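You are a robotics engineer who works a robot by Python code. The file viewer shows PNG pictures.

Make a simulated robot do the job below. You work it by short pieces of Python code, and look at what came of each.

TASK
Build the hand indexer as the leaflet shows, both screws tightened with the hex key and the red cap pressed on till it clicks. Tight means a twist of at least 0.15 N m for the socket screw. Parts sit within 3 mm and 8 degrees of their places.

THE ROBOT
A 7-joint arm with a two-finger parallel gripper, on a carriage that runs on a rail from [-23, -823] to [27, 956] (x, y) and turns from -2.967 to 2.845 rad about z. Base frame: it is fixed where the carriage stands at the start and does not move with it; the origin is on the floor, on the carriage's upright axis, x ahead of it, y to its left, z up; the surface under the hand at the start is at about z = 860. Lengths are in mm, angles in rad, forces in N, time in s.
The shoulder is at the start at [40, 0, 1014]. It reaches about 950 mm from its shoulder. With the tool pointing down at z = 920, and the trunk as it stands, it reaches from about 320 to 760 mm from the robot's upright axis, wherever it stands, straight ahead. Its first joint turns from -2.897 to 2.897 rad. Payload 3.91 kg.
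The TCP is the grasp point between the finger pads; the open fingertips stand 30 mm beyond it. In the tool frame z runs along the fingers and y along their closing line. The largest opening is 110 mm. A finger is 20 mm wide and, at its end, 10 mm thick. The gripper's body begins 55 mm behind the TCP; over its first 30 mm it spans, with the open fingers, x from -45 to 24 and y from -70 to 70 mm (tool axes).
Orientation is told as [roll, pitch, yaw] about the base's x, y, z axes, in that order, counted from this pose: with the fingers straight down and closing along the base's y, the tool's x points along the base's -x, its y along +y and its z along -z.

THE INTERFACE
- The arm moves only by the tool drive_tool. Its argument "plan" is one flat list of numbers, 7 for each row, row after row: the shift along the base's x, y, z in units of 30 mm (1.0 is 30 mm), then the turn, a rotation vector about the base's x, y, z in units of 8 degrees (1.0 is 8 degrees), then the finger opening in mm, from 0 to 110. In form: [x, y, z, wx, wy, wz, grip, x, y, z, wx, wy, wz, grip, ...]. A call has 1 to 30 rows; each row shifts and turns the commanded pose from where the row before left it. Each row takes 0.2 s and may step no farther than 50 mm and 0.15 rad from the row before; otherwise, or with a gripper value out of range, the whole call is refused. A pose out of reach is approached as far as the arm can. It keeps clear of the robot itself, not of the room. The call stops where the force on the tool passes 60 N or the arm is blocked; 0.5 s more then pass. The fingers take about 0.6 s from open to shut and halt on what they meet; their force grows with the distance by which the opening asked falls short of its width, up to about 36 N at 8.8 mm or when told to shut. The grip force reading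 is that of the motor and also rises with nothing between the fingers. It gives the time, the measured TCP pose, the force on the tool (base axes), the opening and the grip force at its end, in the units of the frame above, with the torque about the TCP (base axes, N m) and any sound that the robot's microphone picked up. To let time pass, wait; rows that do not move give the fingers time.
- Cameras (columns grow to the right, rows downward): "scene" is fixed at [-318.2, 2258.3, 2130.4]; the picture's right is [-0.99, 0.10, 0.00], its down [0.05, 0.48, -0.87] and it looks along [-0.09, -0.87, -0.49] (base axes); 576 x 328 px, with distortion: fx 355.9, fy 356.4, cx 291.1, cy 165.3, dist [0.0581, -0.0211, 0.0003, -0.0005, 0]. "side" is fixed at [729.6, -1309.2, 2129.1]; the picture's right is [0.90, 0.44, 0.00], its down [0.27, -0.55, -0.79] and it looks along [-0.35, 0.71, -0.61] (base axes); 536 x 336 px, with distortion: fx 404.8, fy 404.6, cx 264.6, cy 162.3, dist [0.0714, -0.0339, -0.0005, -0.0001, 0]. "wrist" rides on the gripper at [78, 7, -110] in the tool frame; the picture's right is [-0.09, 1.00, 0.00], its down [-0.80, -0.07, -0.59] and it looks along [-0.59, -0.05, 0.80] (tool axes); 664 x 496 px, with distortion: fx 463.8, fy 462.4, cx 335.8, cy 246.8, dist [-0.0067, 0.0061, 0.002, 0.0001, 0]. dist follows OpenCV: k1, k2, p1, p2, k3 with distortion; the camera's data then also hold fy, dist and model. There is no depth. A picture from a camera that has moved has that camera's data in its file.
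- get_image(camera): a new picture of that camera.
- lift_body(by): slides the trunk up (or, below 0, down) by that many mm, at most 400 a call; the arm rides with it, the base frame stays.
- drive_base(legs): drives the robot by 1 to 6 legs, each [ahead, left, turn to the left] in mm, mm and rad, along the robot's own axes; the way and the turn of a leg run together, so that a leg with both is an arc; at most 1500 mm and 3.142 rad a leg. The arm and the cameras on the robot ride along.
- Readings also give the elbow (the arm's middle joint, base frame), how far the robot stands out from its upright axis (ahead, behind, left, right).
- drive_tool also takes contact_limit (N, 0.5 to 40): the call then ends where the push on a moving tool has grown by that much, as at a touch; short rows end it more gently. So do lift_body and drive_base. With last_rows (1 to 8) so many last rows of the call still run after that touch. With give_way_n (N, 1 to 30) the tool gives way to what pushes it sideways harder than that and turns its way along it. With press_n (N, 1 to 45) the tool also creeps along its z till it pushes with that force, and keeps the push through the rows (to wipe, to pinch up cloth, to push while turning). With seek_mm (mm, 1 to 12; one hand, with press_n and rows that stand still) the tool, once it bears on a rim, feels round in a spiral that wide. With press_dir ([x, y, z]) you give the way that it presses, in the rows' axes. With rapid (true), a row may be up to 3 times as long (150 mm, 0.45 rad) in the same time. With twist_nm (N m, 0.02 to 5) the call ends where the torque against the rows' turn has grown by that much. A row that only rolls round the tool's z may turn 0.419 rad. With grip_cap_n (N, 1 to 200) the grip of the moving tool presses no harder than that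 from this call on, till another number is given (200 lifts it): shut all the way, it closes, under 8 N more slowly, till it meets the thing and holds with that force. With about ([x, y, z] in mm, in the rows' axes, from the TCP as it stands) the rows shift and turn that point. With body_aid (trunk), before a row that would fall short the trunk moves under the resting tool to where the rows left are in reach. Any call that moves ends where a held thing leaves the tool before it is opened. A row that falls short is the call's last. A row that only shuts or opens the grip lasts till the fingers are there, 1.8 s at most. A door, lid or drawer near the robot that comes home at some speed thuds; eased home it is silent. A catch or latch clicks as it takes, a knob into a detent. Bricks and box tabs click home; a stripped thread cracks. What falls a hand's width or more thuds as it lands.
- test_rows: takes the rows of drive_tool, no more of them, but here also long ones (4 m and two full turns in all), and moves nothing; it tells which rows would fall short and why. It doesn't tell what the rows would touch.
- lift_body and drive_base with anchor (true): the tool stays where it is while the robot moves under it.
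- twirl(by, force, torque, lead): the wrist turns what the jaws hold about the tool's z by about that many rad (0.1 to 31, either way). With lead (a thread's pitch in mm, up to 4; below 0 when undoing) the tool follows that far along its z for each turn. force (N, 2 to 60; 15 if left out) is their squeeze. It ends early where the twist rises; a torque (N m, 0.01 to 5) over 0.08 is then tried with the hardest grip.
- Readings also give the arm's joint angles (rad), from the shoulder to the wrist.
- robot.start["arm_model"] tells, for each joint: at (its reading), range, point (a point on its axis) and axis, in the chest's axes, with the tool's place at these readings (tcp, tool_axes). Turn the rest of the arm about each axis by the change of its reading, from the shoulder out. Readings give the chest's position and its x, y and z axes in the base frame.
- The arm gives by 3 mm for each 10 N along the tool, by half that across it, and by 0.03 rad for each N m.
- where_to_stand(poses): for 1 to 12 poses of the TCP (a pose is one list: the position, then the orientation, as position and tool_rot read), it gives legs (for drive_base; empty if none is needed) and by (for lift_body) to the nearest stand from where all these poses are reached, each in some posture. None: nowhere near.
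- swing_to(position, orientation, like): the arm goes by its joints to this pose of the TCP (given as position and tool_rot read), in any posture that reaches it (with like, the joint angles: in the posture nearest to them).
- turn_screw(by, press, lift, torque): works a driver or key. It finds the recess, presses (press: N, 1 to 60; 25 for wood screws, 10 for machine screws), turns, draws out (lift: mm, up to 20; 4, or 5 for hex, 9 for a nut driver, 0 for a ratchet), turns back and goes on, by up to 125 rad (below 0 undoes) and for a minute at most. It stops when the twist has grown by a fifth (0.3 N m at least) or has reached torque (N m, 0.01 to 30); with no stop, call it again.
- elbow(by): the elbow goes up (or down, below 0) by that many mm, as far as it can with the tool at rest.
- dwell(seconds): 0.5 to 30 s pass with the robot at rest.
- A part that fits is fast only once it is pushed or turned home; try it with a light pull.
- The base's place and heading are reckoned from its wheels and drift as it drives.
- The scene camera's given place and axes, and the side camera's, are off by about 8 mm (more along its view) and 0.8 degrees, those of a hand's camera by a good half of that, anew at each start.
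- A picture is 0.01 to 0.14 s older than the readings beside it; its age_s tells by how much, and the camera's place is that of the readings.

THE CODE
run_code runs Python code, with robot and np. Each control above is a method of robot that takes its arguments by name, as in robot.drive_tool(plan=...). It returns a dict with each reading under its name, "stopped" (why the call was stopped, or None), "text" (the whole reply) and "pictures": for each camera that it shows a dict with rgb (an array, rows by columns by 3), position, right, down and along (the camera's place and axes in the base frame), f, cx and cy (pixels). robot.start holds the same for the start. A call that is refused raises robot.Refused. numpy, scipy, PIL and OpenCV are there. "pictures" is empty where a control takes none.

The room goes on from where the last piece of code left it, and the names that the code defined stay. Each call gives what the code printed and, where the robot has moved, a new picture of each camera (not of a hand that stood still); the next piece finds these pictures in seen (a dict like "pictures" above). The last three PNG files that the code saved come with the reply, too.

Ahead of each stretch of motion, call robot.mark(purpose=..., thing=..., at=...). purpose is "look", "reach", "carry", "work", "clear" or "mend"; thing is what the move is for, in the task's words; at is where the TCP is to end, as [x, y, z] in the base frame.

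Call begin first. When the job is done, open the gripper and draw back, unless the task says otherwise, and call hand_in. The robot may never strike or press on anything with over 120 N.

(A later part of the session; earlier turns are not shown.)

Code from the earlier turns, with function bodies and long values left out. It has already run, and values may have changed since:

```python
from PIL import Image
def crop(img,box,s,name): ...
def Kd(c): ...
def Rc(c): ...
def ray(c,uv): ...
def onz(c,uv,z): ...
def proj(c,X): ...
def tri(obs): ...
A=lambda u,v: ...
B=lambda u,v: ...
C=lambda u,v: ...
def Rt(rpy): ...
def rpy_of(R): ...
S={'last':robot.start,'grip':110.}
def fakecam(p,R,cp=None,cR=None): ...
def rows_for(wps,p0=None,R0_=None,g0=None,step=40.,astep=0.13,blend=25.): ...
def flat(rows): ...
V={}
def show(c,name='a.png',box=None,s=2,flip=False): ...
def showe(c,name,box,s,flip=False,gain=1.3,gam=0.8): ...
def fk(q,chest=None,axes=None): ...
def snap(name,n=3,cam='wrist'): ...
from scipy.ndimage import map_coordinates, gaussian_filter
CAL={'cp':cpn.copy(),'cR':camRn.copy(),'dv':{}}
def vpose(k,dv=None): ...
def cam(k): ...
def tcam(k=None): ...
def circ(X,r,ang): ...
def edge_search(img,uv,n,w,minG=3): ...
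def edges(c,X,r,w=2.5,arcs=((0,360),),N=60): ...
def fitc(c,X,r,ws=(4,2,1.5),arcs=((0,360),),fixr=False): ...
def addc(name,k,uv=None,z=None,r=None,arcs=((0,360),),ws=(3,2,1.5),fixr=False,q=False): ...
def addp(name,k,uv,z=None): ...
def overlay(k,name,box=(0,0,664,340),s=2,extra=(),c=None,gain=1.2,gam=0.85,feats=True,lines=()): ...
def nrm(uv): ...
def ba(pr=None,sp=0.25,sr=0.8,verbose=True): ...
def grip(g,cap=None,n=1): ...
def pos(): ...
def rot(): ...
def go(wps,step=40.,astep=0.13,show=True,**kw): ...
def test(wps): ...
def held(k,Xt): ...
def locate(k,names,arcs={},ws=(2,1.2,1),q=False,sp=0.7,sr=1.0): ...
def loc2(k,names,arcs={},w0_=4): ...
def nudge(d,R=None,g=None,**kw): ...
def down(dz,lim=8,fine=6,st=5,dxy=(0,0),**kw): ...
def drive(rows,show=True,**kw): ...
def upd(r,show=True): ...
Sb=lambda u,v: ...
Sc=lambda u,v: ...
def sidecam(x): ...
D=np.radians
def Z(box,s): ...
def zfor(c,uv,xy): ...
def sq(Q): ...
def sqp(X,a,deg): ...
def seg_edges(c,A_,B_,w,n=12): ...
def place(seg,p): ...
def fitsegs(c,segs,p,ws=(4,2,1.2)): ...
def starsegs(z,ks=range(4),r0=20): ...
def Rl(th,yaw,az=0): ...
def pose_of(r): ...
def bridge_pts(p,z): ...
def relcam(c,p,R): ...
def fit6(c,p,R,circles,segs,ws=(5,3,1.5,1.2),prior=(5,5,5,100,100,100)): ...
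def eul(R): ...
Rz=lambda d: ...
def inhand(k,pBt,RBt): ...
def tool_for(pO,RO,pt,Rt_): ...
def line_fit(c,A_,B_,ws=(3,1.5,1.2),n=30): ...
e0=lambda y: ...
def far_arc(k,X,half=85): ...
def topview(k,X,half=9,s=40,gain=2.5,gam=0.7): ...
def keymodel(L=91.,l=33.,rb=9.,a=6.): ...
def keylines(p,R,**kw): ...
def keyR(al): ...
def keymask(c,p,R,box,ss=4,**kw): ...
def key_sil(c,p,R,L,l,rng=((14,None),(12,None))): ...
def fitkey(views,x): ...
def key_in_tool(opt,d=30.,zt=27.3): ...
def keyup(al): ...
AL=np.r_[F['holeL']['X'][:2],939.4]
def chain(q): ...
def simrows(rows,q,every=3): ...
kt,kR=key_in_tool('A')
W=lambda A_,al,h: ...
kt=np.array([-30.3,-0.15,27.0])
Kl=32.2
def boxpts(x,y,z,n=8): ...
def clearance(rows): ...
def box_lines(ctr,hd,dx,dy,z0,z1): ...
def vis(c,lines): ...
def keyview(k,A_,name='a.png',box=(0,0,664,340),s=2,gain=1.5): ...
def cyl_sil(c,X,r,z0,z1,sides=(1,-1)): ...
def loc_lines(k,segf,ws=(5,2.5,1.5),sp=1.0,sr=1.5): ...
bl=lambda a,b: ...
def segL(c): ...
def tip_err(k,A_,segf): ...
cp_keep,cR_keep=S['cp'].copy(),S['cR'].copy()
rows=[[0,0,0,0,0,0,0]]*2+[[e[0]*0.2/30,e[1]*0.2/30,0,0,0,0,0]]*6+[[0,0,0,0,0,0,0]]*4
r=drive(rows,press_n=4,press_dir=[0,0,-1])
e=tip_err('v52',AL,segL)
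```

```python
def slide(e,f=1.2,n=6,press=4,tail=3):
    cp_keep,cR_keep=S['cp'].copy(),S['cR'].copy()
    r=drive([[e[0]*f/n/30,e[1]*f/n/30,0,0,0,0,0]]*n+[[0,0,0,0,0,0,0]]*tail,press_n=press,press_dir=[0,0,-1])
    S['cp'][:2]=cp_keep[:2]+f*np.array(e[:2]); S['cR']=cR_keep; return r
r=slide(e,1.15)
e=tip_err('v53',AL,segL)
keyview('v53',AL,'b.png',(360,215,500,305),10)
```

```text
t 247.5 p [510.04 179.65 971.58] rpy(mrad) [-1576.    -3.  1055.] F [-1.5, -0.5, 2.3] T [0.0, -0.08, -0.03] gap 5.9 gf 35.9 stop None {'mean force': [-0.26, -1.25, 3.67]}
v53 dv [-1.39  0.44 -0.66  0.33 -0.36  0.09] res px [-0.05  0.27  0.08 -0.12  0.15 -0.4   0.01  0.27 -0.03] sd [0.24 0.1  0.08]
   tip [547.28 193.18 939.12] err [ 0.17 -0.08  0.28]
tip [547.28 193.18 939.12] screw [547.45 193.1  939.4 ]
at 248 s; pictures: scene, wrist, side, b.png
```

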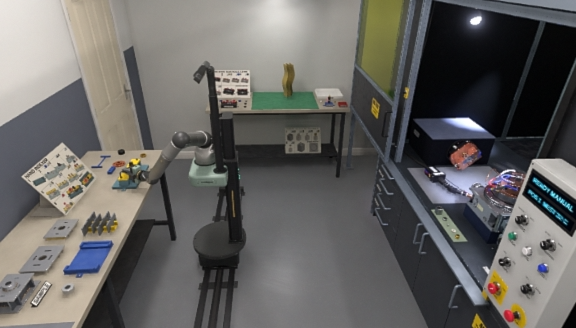

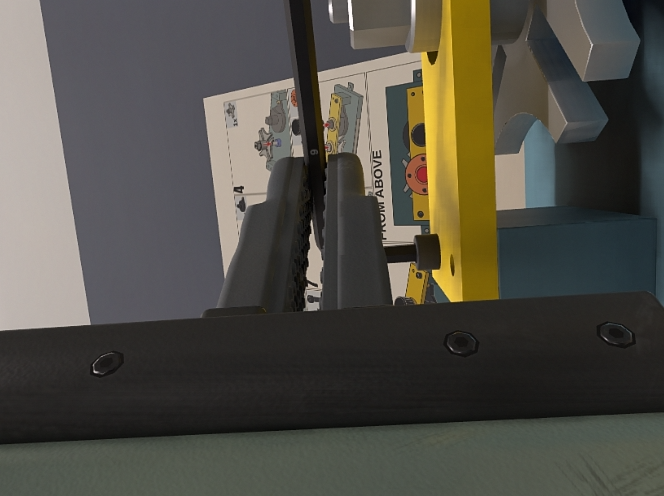

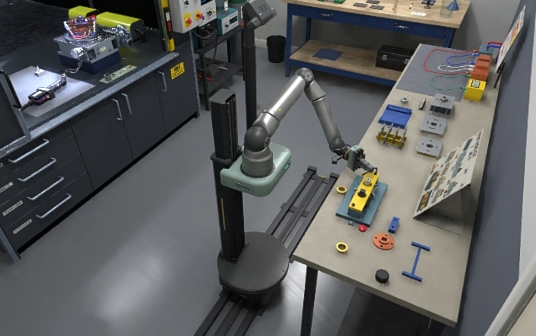

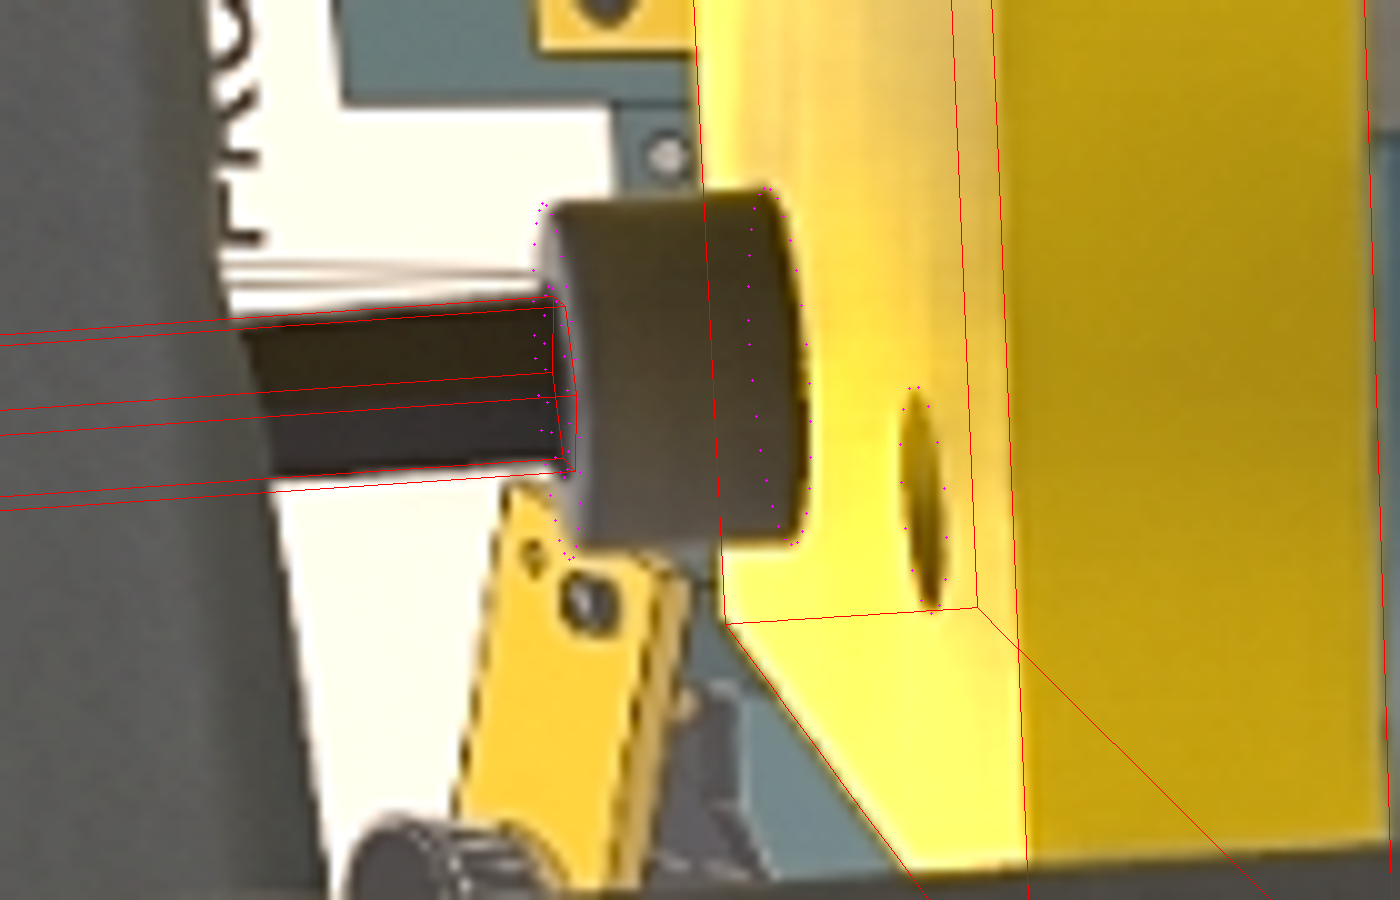

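```python
def key_off(k,show=True):
    c=tcam(k); out=[]
    rr=6/np.sqrt(3); h=D(np.arange(6)*60)
    for arm,t0,t1 in [(1,22,29.5),(0,45,60),(0,65,80)]:
        ax=np.eye(3)[arm]; off=np.c_[rr*np.cos(h)*(arm==1),rr*np.cos(h)*(arm==0),rr*np.sin(h)]
        a,b=proj(c,np.array([ax*t0,ax*t1])@kR.T+kt); n=np.array([-(b-a)[1],(b-a)[0]]); n/=np.linalg.norm(n); q=proj(c,(ax*t0+off)@kR.T+kt)@n; ds=[]
        for i in (q.argmin(),q.argmax()):
            A_,B_=(np.array([ax*t0,ax*t1])+off[i])@kR.T+kt; e=seg_edges(c,A_,B_,4,12); ua,ub=proj(c,np.array([A_,B_])); nn=np.array([-(ub-ua)[1],(ub-ua)[0]]); nn/=np.linalg.norm(nn); ds.append(np.median((e-ua)@nn))
        out+=[np.mean(ds),ds[1]-ds[0]]
    g=V[k]['rgb'][142:163,305:322].astype(float).mean(2); g=np.maximum(g-g.max()*0.55,0); yy,xx=np.mgrid[142:163,305:322]
    if show: print(k,'short(off,width) long1 long2',np.array(out),'mark',round((g*xx).sum()/g.sum(),2),round((g*yy).sum()/g.sum(),2))
    return out
for k in ['v46','v47','v48','v49','v50','v51','v52','v53']: key_off(k)
Image.fromarray(np.hstack([(np.clip(V[k]['rgb'][125:285,295:445]/255*2.2,0,1)**0.8*255).astype(np.uint8) for k in ('v48','v53')])).resize((1500,800),Image.BICUBIC).save('a.png')
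```

```text
v46 short(off,width) long1 long2 [ 0.36 -1.05 -0.41 -0.09 -0.29 -0.02] mark 313.07 151.33
v47 short(off,width) long1 long2 [-0.08 -0.17 -0.19 -0.17  0.13 -0.13] mark 309.53 151.28
v48 short(off,width) long1 long2 [-0.07 -0.18 -0.17 -0.    0.13 -0.13] mark 309.52 151.29
v49 short(off,width) long1 long2 [ 0.18 -0.26 -0.49  0.73  0.48 -0.  ] mark 309.69 151.25
v50 short(off,width) long1 long2 [ 0.15 -0.22 -0.2   0.17  0.47  0.01] mark 309.82 151.22
v51 short(off,width) long1 long2 [ 0.3  -0.35 -0.08 -0.    0.44 -0.06] mark 309.65 151.18
v52 short(off,width) long1 long2 [ 0.1  -0.32  0.07  0.05  0.63 -0.05] mark 309.22 151.31
v53 short(off,width) long1 long2 [-0.71 -0.36  0.01  0.04  0.6   0.04] mark 308.8 151.32
at 248 s; pictures: a.png
```

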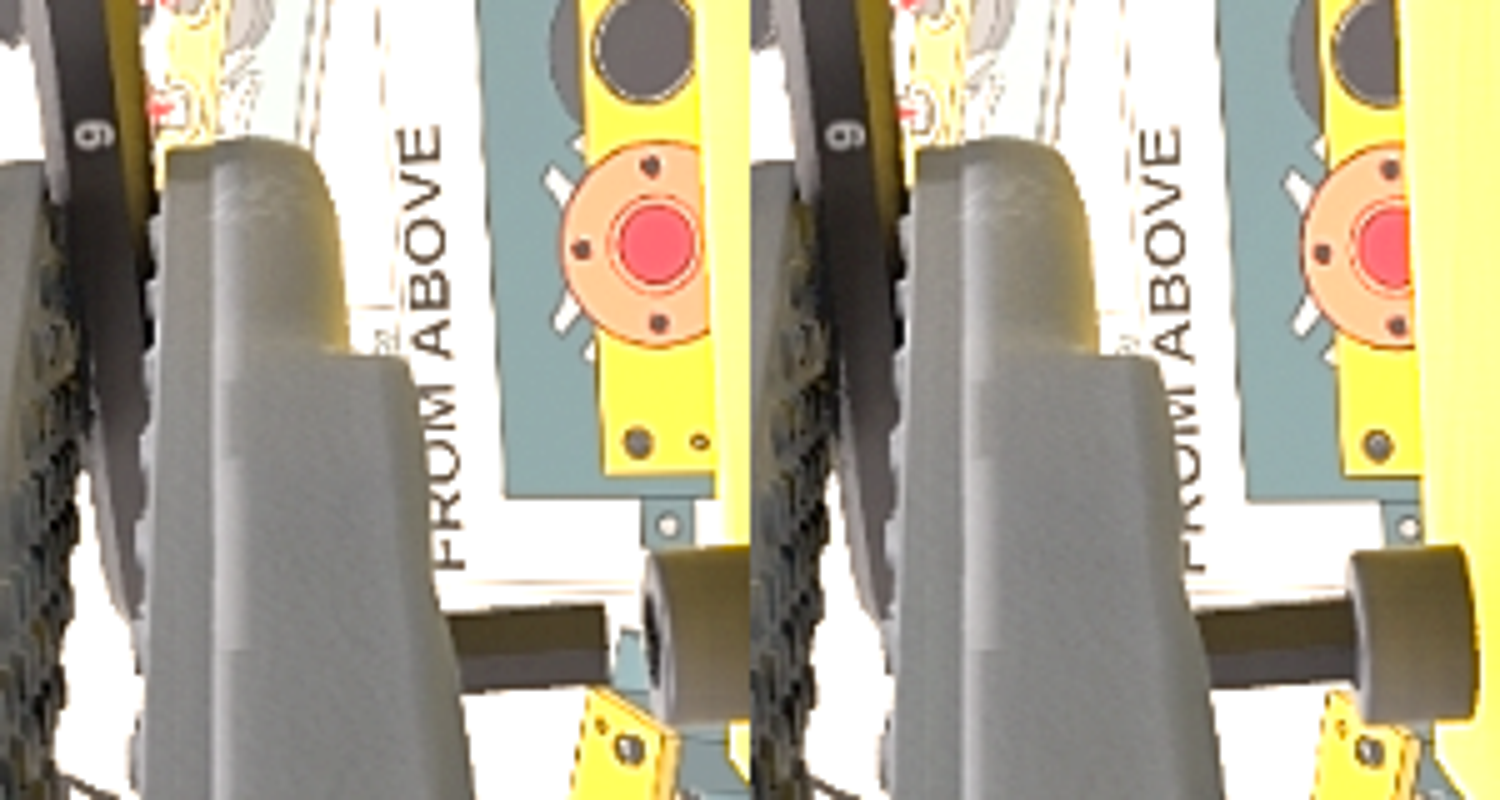

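```python
vd=AL-cam('v53')['position']; vd=vd[:2]/np.linalg.norm(vd[:2]); print(vd)
r=slide(-vd*1.5,1.0,n=9)
e=tip_err('v54',AL,segL); key_off('v54')
keyview('v54',AL,'b.png',(360,215,500,305),10)
```

```text
[0.99 0.14]
t 250.2 p [508.2  180.1  967.77] rpy(mrad) [-1572.    -1.  1057.] F [-1.3, -0.7, 1.2] T [0.02, -0.09, 0.05] gap 5.9 gf 35.6 stop None {'mean force': [0.0, -0.64, 0.29]}
v54 dv [-1.25  0.21 -0.88 -0.22  0.87  0.  ] res px [ 0.02 -0.2  -0.03  0.05  0.37 -0.13 -0.23 -0.09  0.09] sd [0.24 0.1  0.08]
   tip [545.36 193.47 934.86] err [ 2.09 -0.37  4.54]
v54 short(off,width) long1 long2 [-1.35 -0.68 -0.28  0.02  0.08  0.07] mark 308.93 151.19
tip [545.36 193.47 934.86] screw [547.45 193.1  939.4 ]
at 250 s; pictures: scene, wrist, side, b.png
```

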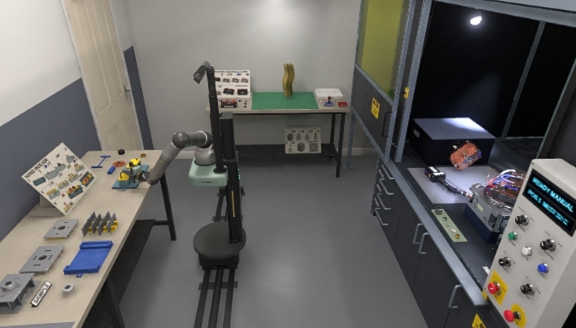

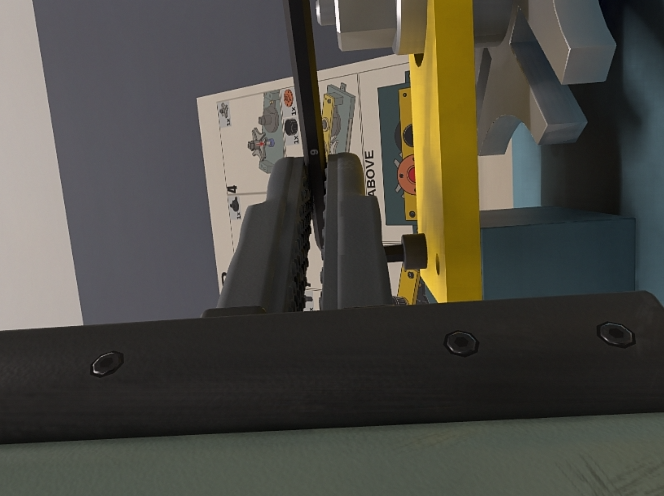

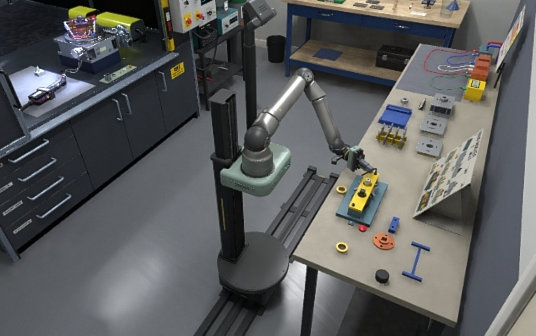

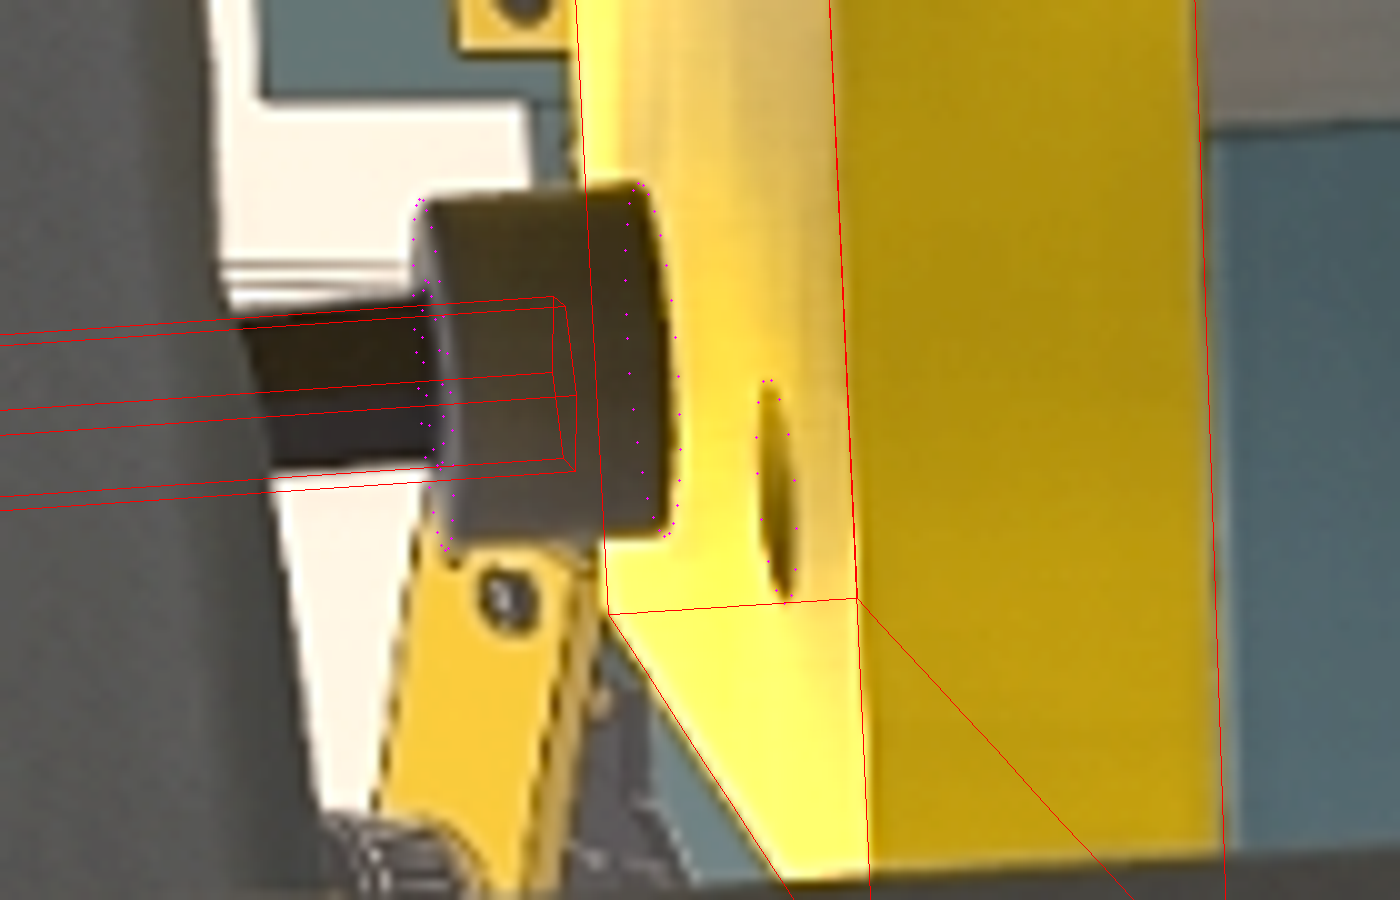

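```python
ax_t=kt+np.array([0,Kl,0.5])
def twist_of(r):
    a=rot()@ax_t/1000; Fm=np.array(r.get('mean force',r['force'])); return (np.array(r['ft_torque'])-np.cross(a,Fm))[2]
def alpha(R=None): R=rot() if R is None else R; return np.degrees(np.arctan2(R[1,0],R[0,0]))%360
def turn(deg,per,lim):
    n=int(round(abs(deg)/per)); cp,cR=S['cp'].copy(),S['cR'].copy(); a=cR@ax_t; a0=alpha()
    kw={'twist_nm':lim} if lim else {}
    r=drive([[0,0,0,0,0,deg/n/8,0]]*n,about=[float(v) for v in a],**kw)
    dd=deg if not r['stopped'] else alpha()-alpha(cR)
    S['cR']=Rz(dd)@cR; S['cp']=cp+a-Rz(dd)@a
    print('  alpha',round(a0,2),'->',round(alpha(),2),'twist about the screw',round(twist_of(r),3)); return r
r=turn(-8,0.5,0.25); print(r['text'])
e=tip_err('v55',AL,segL); key_off('v55')
keyview('v55',AL,'b.png',(360,215,500,305),10)
```

```text
t 253.5 p [507.32 184.74 967.8 ] rpy(mrad) [-1572.    -3.   921.] F [1.7, 0.6, 0.5] T [0.02, -0.03, 0.06] gap 5.9 gf 36.3 stop None {}
  alpha 240.59 -> 232.78 twist about the screw 0.049
time: 253.5
position: [508.4, 184.8, 968.0]
tool_rot: [-1.572, -0.004, 0.921]
force: [1.7, 0.6, 0.5]
ft_torque: [0.02, -0.03, 0.06]
finger_gap: 5.9
grasp_force: 36.3
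joint angles: [-1.396, 1.063, -0.712, 2.042, -1.368, 0.99, 1.325]
elbow: [122.0, 337.1, 1252.5]
joints allow a turn about the tool's z of: [2.618, -4.363]
trunk travel left (down, up): [-539.0, 51.0]
robot x, y, heading: [0.5, -3.1, 0.004]
stands out: [537.0, 209.0, 1169.0, 1036.0]
chest position: [0.1, -0.9, 1093.4]
chest axes: [[1.0, 0.0, -0.0002], [0.0, 1.0, 0.0], [0.0002, 0.0, 1.0]]
v55 dv [-0.78  0.7  -1.44 -1.09  0.42  0.13] res px [-0.39 -0.17 -0.01  0.16  0.48 -0.28  0.14 -1.43 -0.08] sd [0.29 0.13 0.1 ]
   tip [546.42 193.26 934.39] err [ 1.03 -0.16  5.01]
v55 short(off,width) long1 long2 [-0.2  -1.3  -0.21 -0.01  0.2  -0.05] mark 308.61 151.43
tip [546.42 193.26 934.39] screw [547.45 193.1  939.4 ]
at 253 s; pictures: scene, wrist, side, b.png
```

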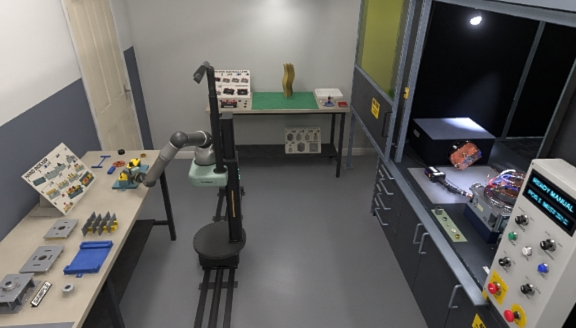

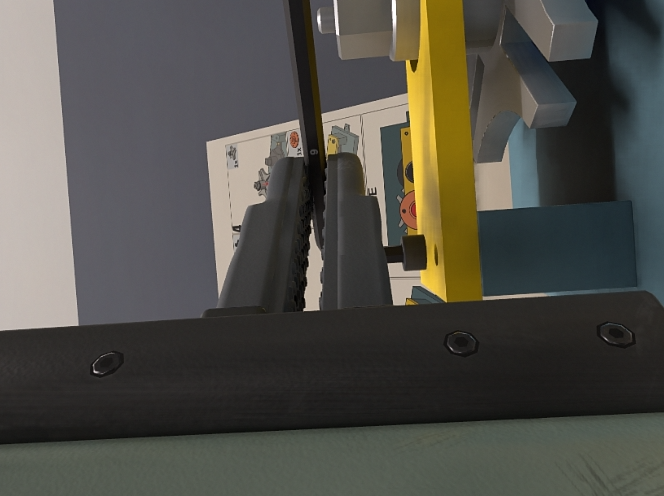

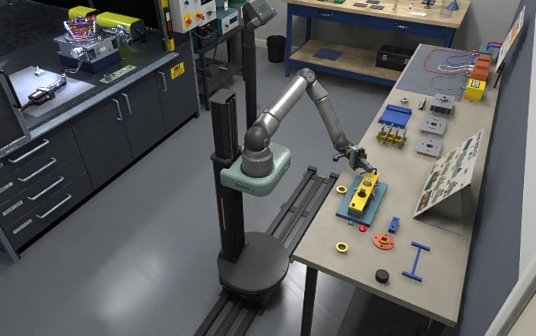

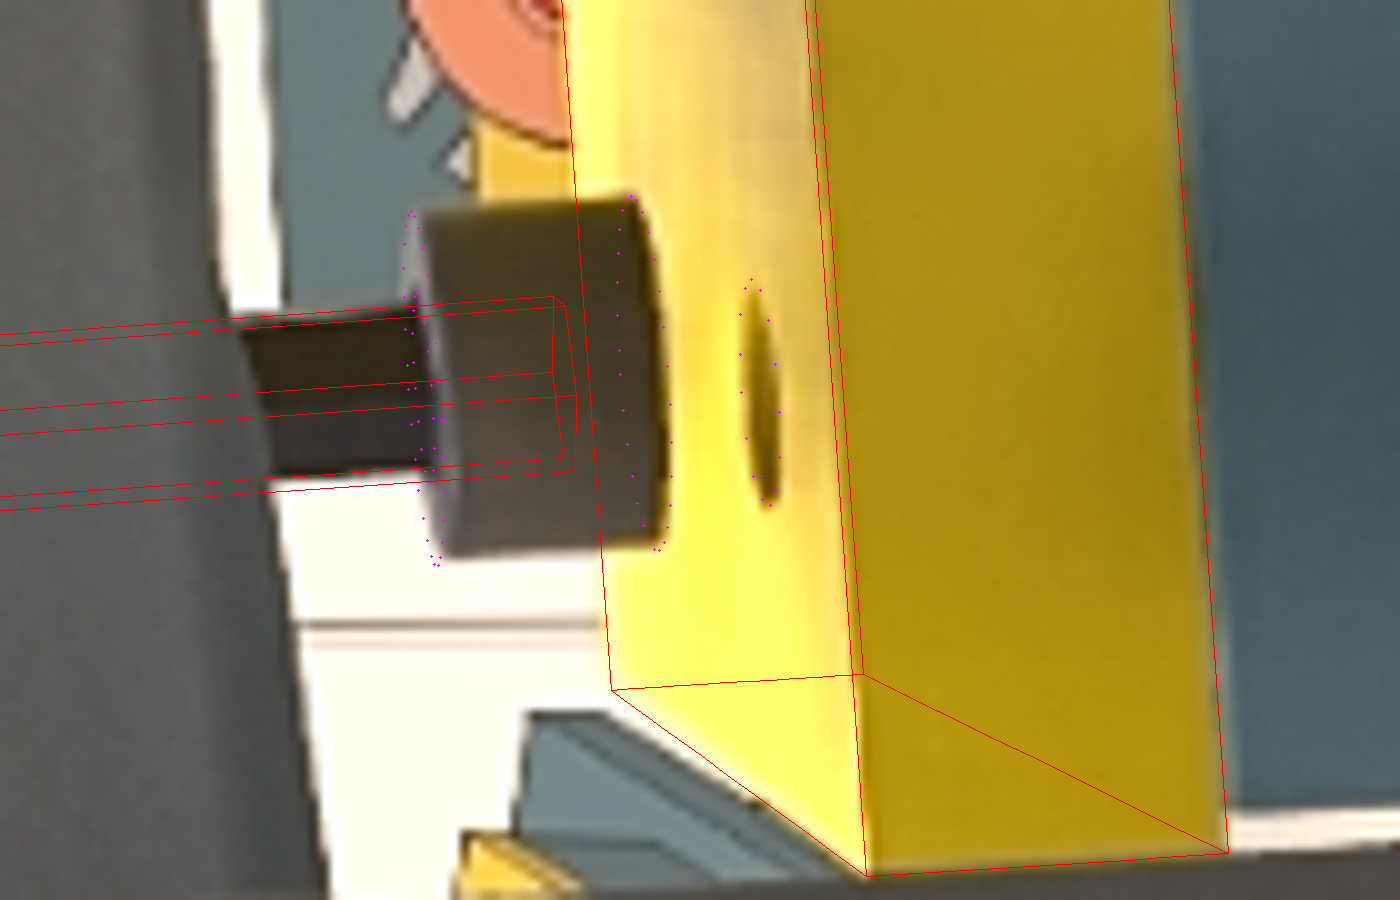

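```python
r=turn(-12,0.6,0.25)
snap('v56',4); key_off('v56'); CAL['dv']['v56']=CAL['dv']['v55']
keyview('v56',AL,'b.png',(260,0,560,320),4)
```

```text
t 258.9 p [507.48 193.34 968.03] rpy(mrad) [-1570.     6.   711.] F [5.2, -3.8, 0.3] T [0.02, 0.0, 0.14] gap 5.9 gf 35.7 stop None {}
  alpha 232.78 -> 220.74 twist about the screw 0.289
v56 short(off,width) long1 long2 [ 1.86 -1.07  0.33 -0.46  1.01 -0.38] mark 311.91 149.66
tip [547.1  193.23 934.31] screw [547.45 193.1  939.4 ]
at 259 s; pictures: scene, wrist, side, b.png
```

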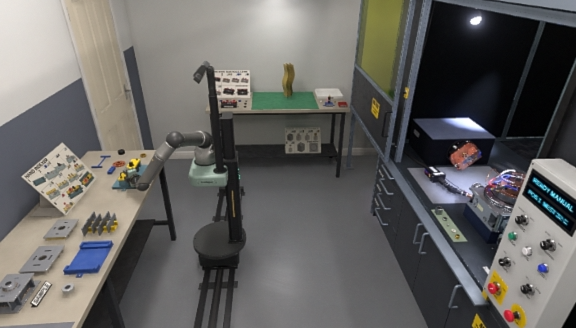

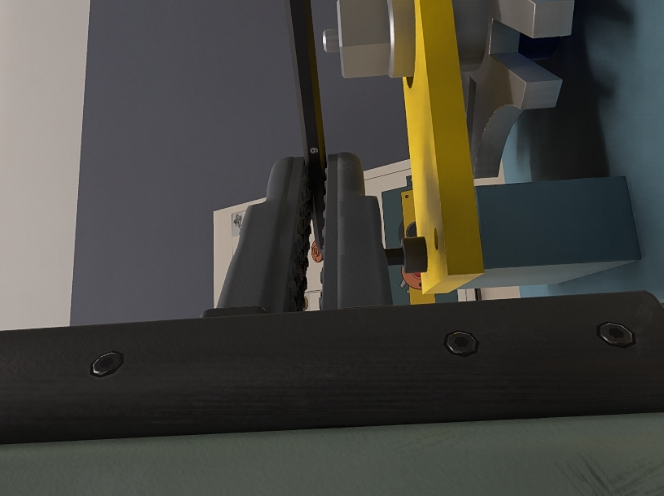

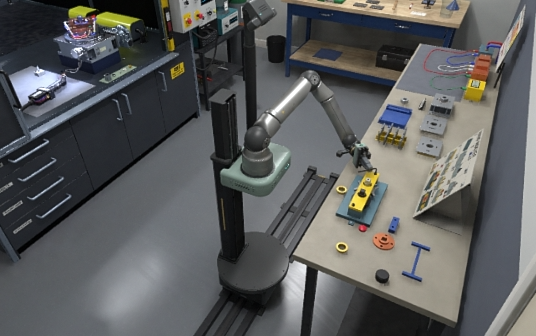

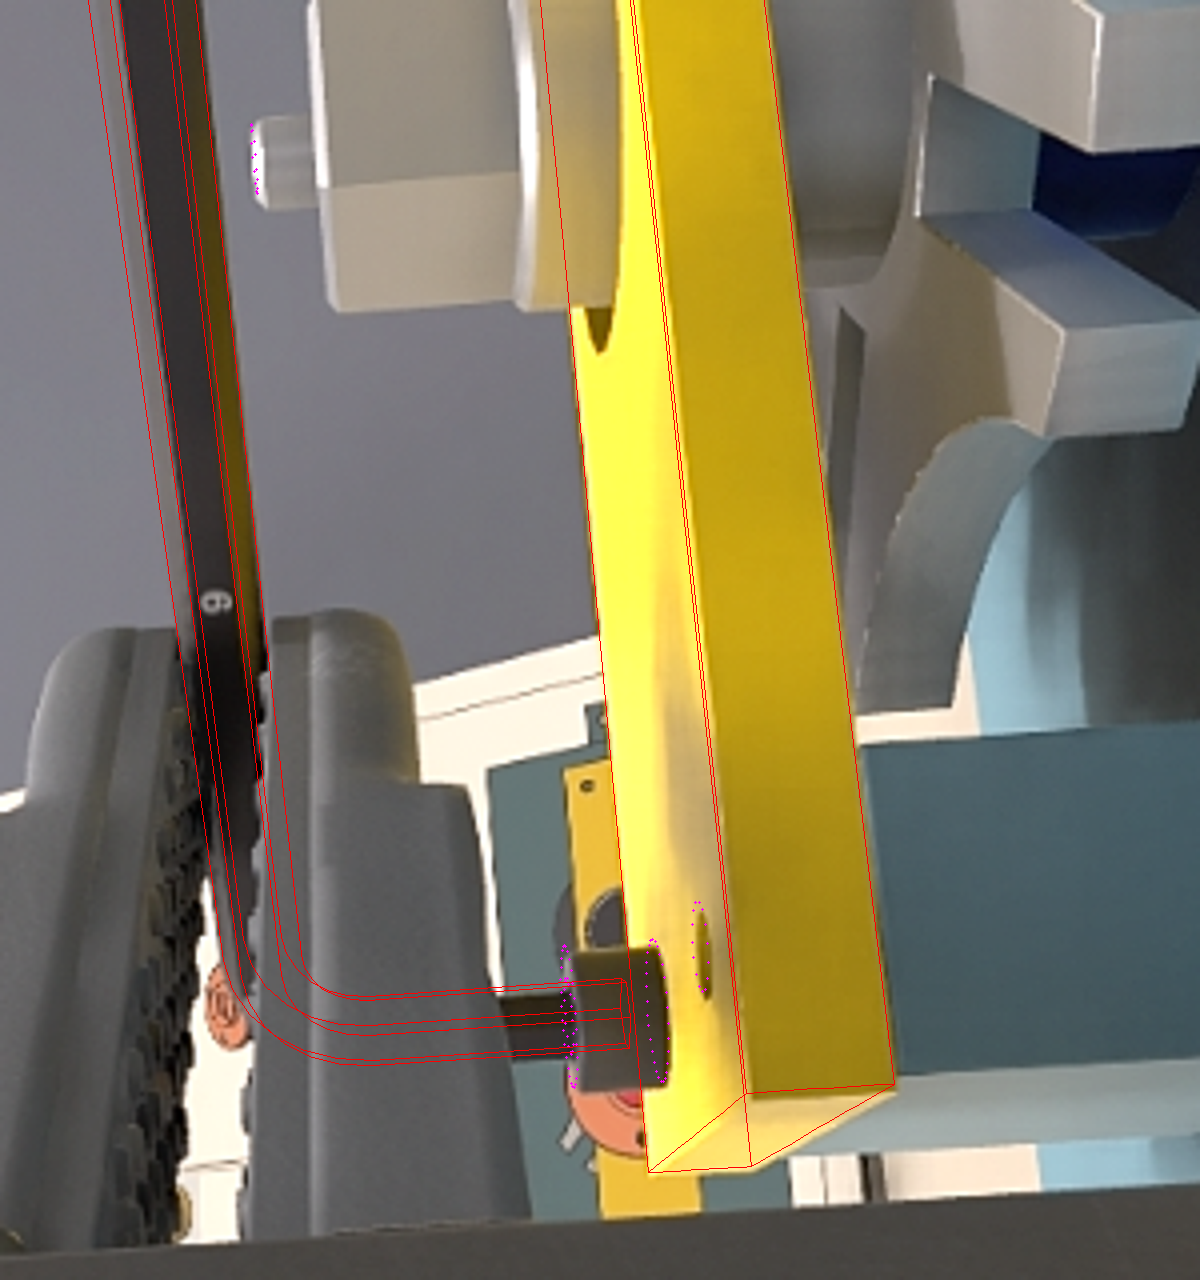

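```python
r=upd(robot.dwell(seconds=0.5)); print(twist_of(r))
snap('v57',5); key_off('v57')
Image.fromarray(np.hstack([(np.clip(V[k]['rgb'][0:285,270:445]/255*2.0,0,1)**0.8*255).astype(np.uint8) for k in ('v48','v57')])).resize((1400,1140),Image.BICUBIC).save('a.png')
```

```text
t 259.4 p [507.22 192.97 967.77] rpy(mrad) [-1571.     7.   710.] F [4.4, -3.1, -0.1] T [0.02, -0.01, 0.15] gap 5.9 gf 35.8 stop None {'mean force': [4.86, -3.8, 0.53]}
0.29873305763936364
v57 short(off,width) long1 long2 [ 1.8  -0.96  0.52 -0.84  1.02 -0.41] mark 311.69 149.67
at 259 s; pictures: scene, wrist, side, a.png
```

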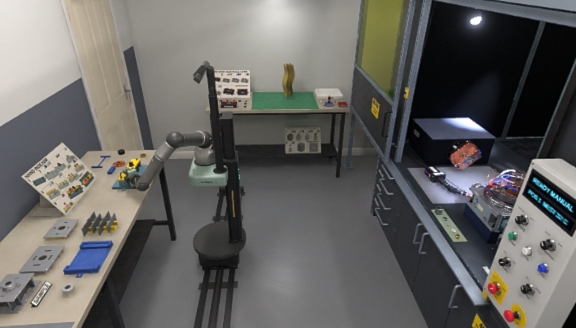

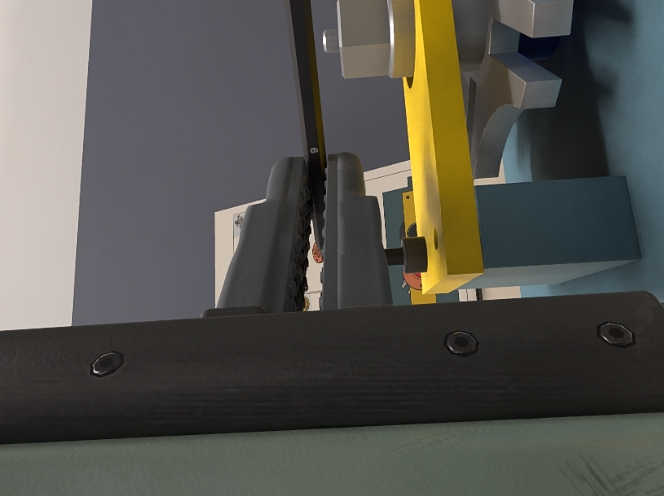

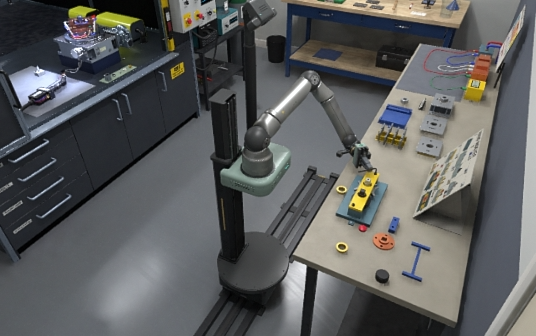

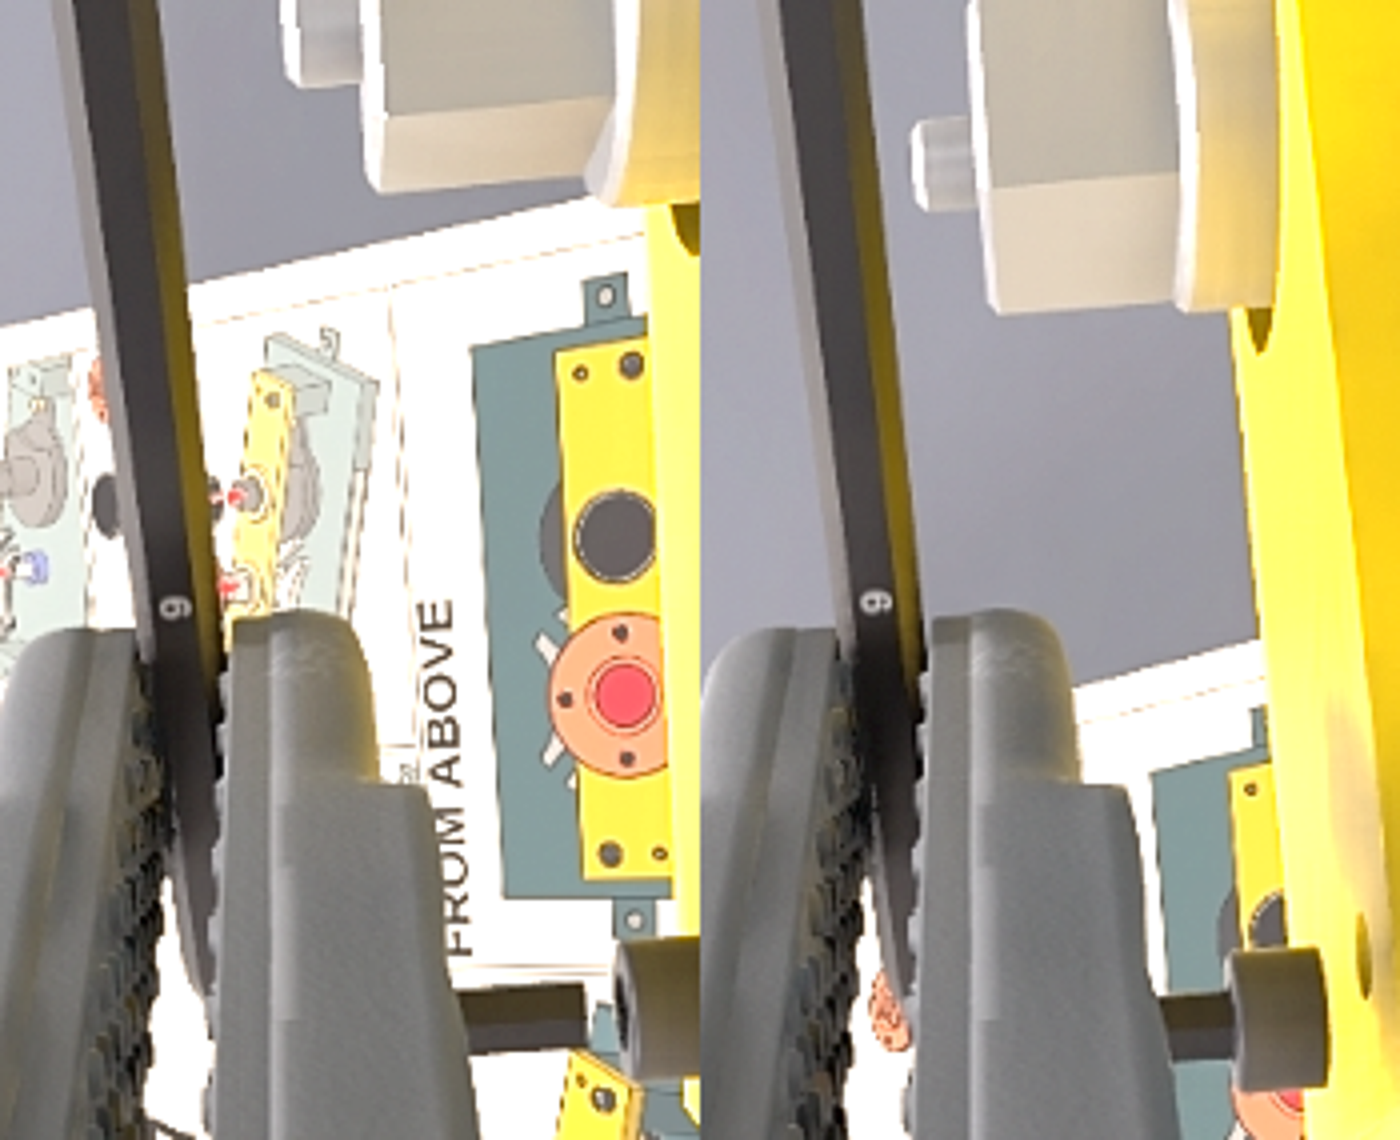

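```python
r=turn(3.5,0.875,None)
r=drive([[0,0,1.5/30,0,0,0,0]]*4+[[0,0,3/30,0,0,0,0]],contact_limit=8)
snap('v58',6); key_off('v58')
def segL2(c): return segL(c)[:7]+segL(c)[8:]+[bl([-28,135,922.5],[-28,135,930.5])]
loc_lines('v58',segL2); keyview('v58',AL,'b.png',(260,0,560,320),4); keyview('v58',AL,'a.png',(360,215,500,305),10)
```

```text
t 260.5 p [506.15 191.32 967.4 ] rpy(mrad) [-1569.     4.   768.] F [0.9, -0.7, 0.4] T [-0.03, -0.05, 0.0] gap 5.9 gf 36.1 stop None {}
  alpha 220.68 -> 223.99 twist about the screw 0.03
t 261.9 p [505.79 191.33 975.12] rpy(mrad) [-1569.     3.   769.] F [-0.1, -0.6, -0.6] T [0.02, -0.01, -0.02] gap 5.9 gf 36.0 stop None {}
v58 short(off,width) long1 long2 [-0.99 -0.92  0.08 -0.29  0.53 -0.27] mark 310.58 149.78
v58 dv [-0.96  0.94 -1.01  0.2   0.16 -0.36] res px [ 0.14 -0.02  0.07 -0.16  0.13 -0.12 -0.06  0.12 -0.14] sd [0.26 0.11 0.1 ]
tip [545.25 193.91 941.9 ] screw [547.45 193.1  939.4 ]
tip [545.25 193.91 941.9 ] screw [547.45 193.1  939.4 ]
at 262 s; pictures: scene, wrist, side, b.png, a.png
```

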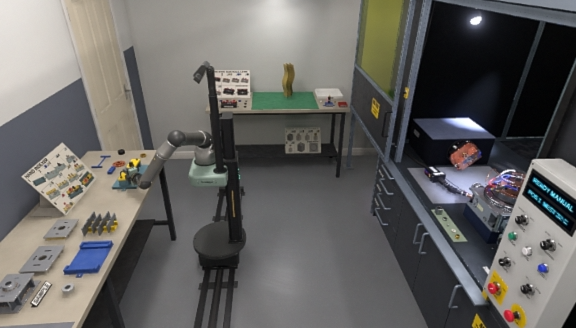

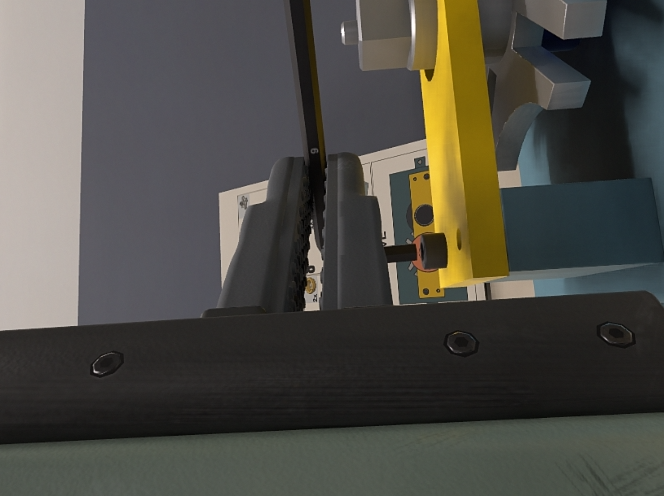

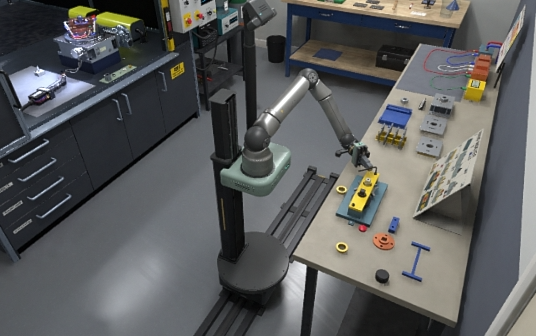

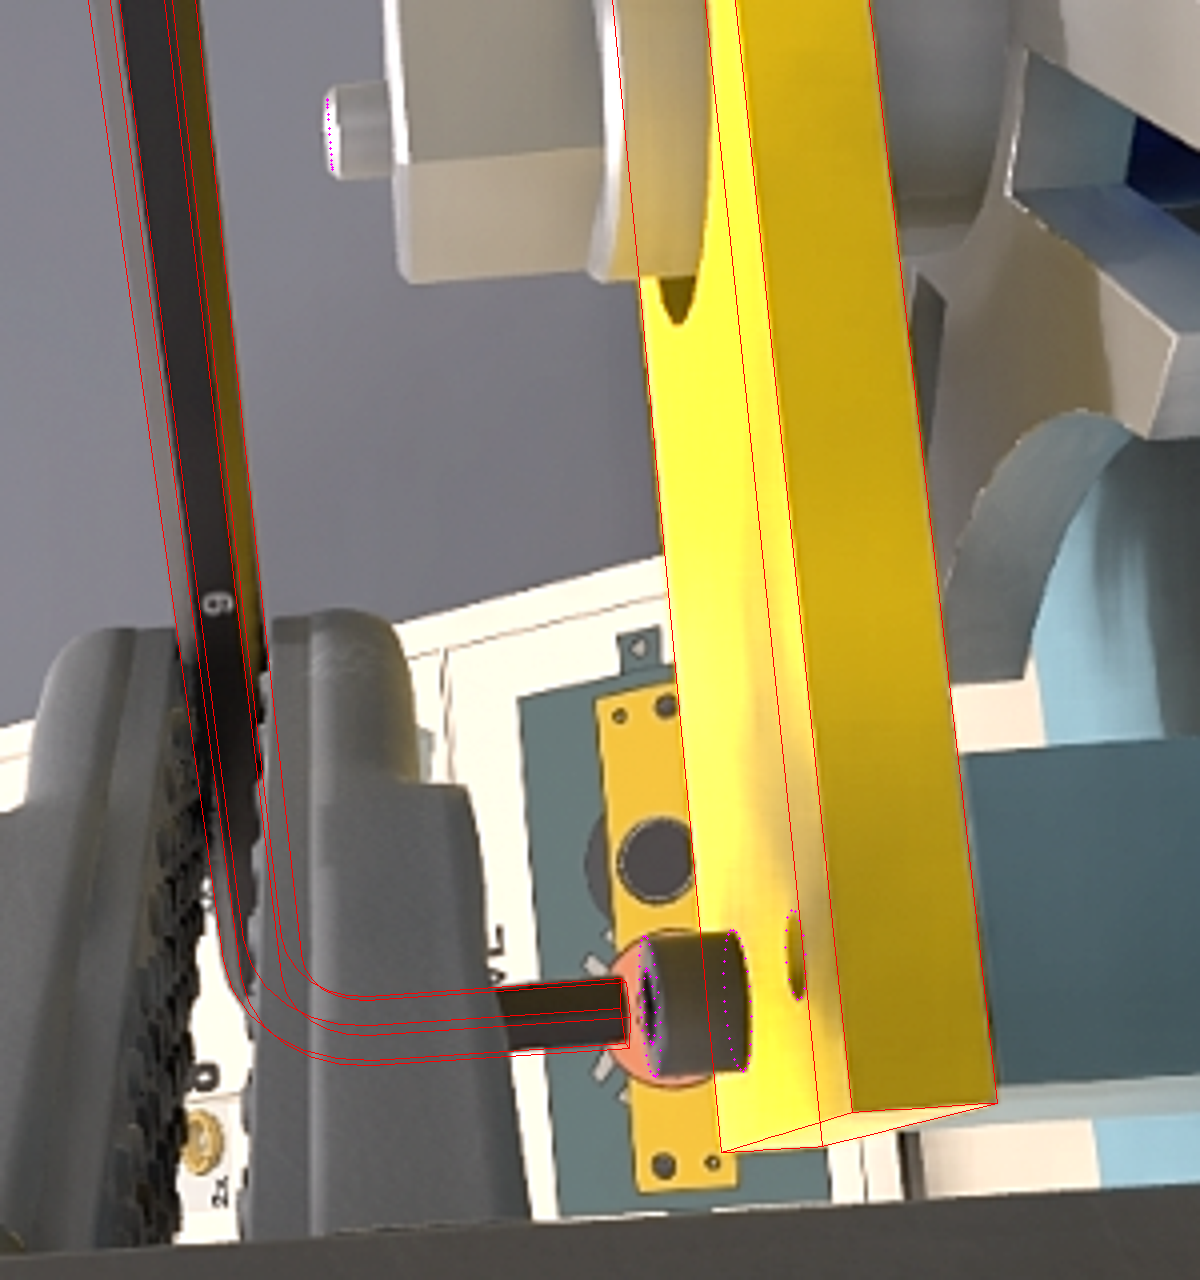

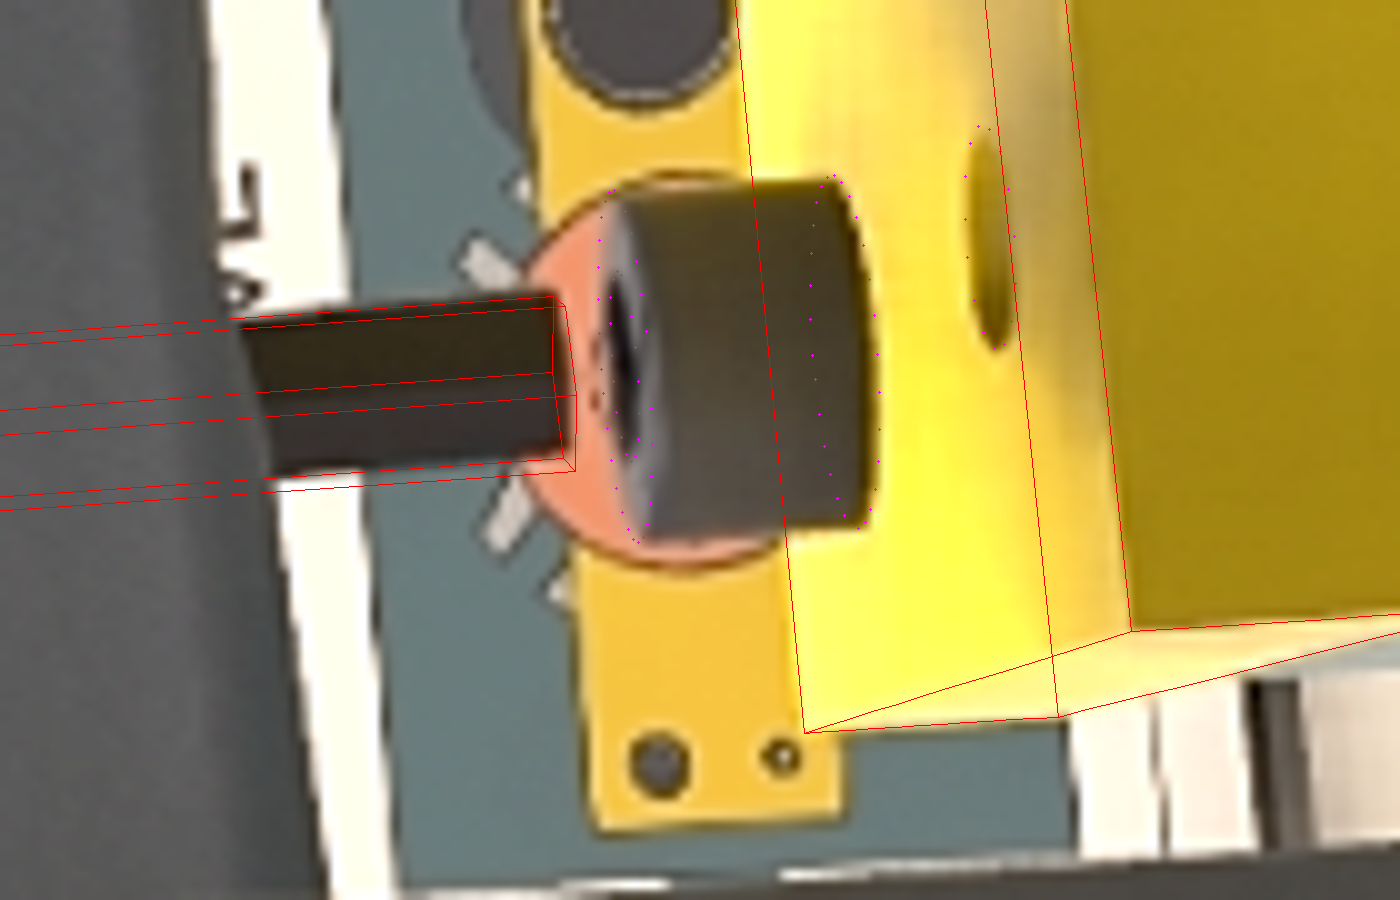

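```python
def prof(k,t0,t1):
    c=tcam(k); ts=np.linspace(t0,t1,25); uv=proj(c,np.c_[0*ts,ts,0*ts]+kt); tg=uv[-1]-uv[0]; n=np.array([-tg[1],tg[0]])/np.linalg.norm(tg); s=np.arange(-14,14.01,0.25)
    Pp=uv[:,None]+s[None,:,None]*n; return s,np.stack([map_coordinates(c['rgb'][...,ch].astype(float),[Pp[...,1],Pp[...,0]],order=3).mean(0) for ch in range(3)],-1)
for k in ['v47','v48','v53','v54','v55','v57','v58']:
    o=[]
    for t0,t1 in ((21.5,26.5),(26.5,31)):
        s,p=prof(k,t0,t1); g=np.gradient(p.mean(1)); i0=g[:40].argmin(); i1=72+g[72:].argmax()
        cen=lambda g,i:(g[i-4:i+5]*s[i-4:i+5]).sum()/g[i-4:i+5].sum()
        a,b=cen(g,i0),cen(g,i1); gb=np.gradient(p[:,2]); j=i0+16+gb[i0+16:i1-16].argmax(); o+=[(a+b)/2,b-a,cen(gb,j)-(a+b)/2]
    print(k,np.array(o))
Image.fromarray(np.vstack([(np.clip(V[k]['rgb'][238:270,380:425]/255*4,0,1)*255).astype(np.uint8) for k in ('v48','v58')])).resize((900,1280),Image.BICUBIC).save('a.png')
```

```text
v47 [ 0.03 17.28  1.19  0.19 17.03  0.98]
v48 [ 0.01 17.29  1.2   0.17 17.13  0.99]
v53 [-0.63 17.17  1.2  -0.68 17.18  1.03]
v54 [-1.28 16.87  0.99 -1.44 17.29  1.22]
v55 [-0.25 16.34  0.76 -0.64 17.35  1.21]
v57 [ 1.98 16.55  0.35  1.85 17.31  0.89]
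v58 [-0.85 16.76  0.6  -1.11 16.74  0.58]
at 262 s; pictures: a.png
```

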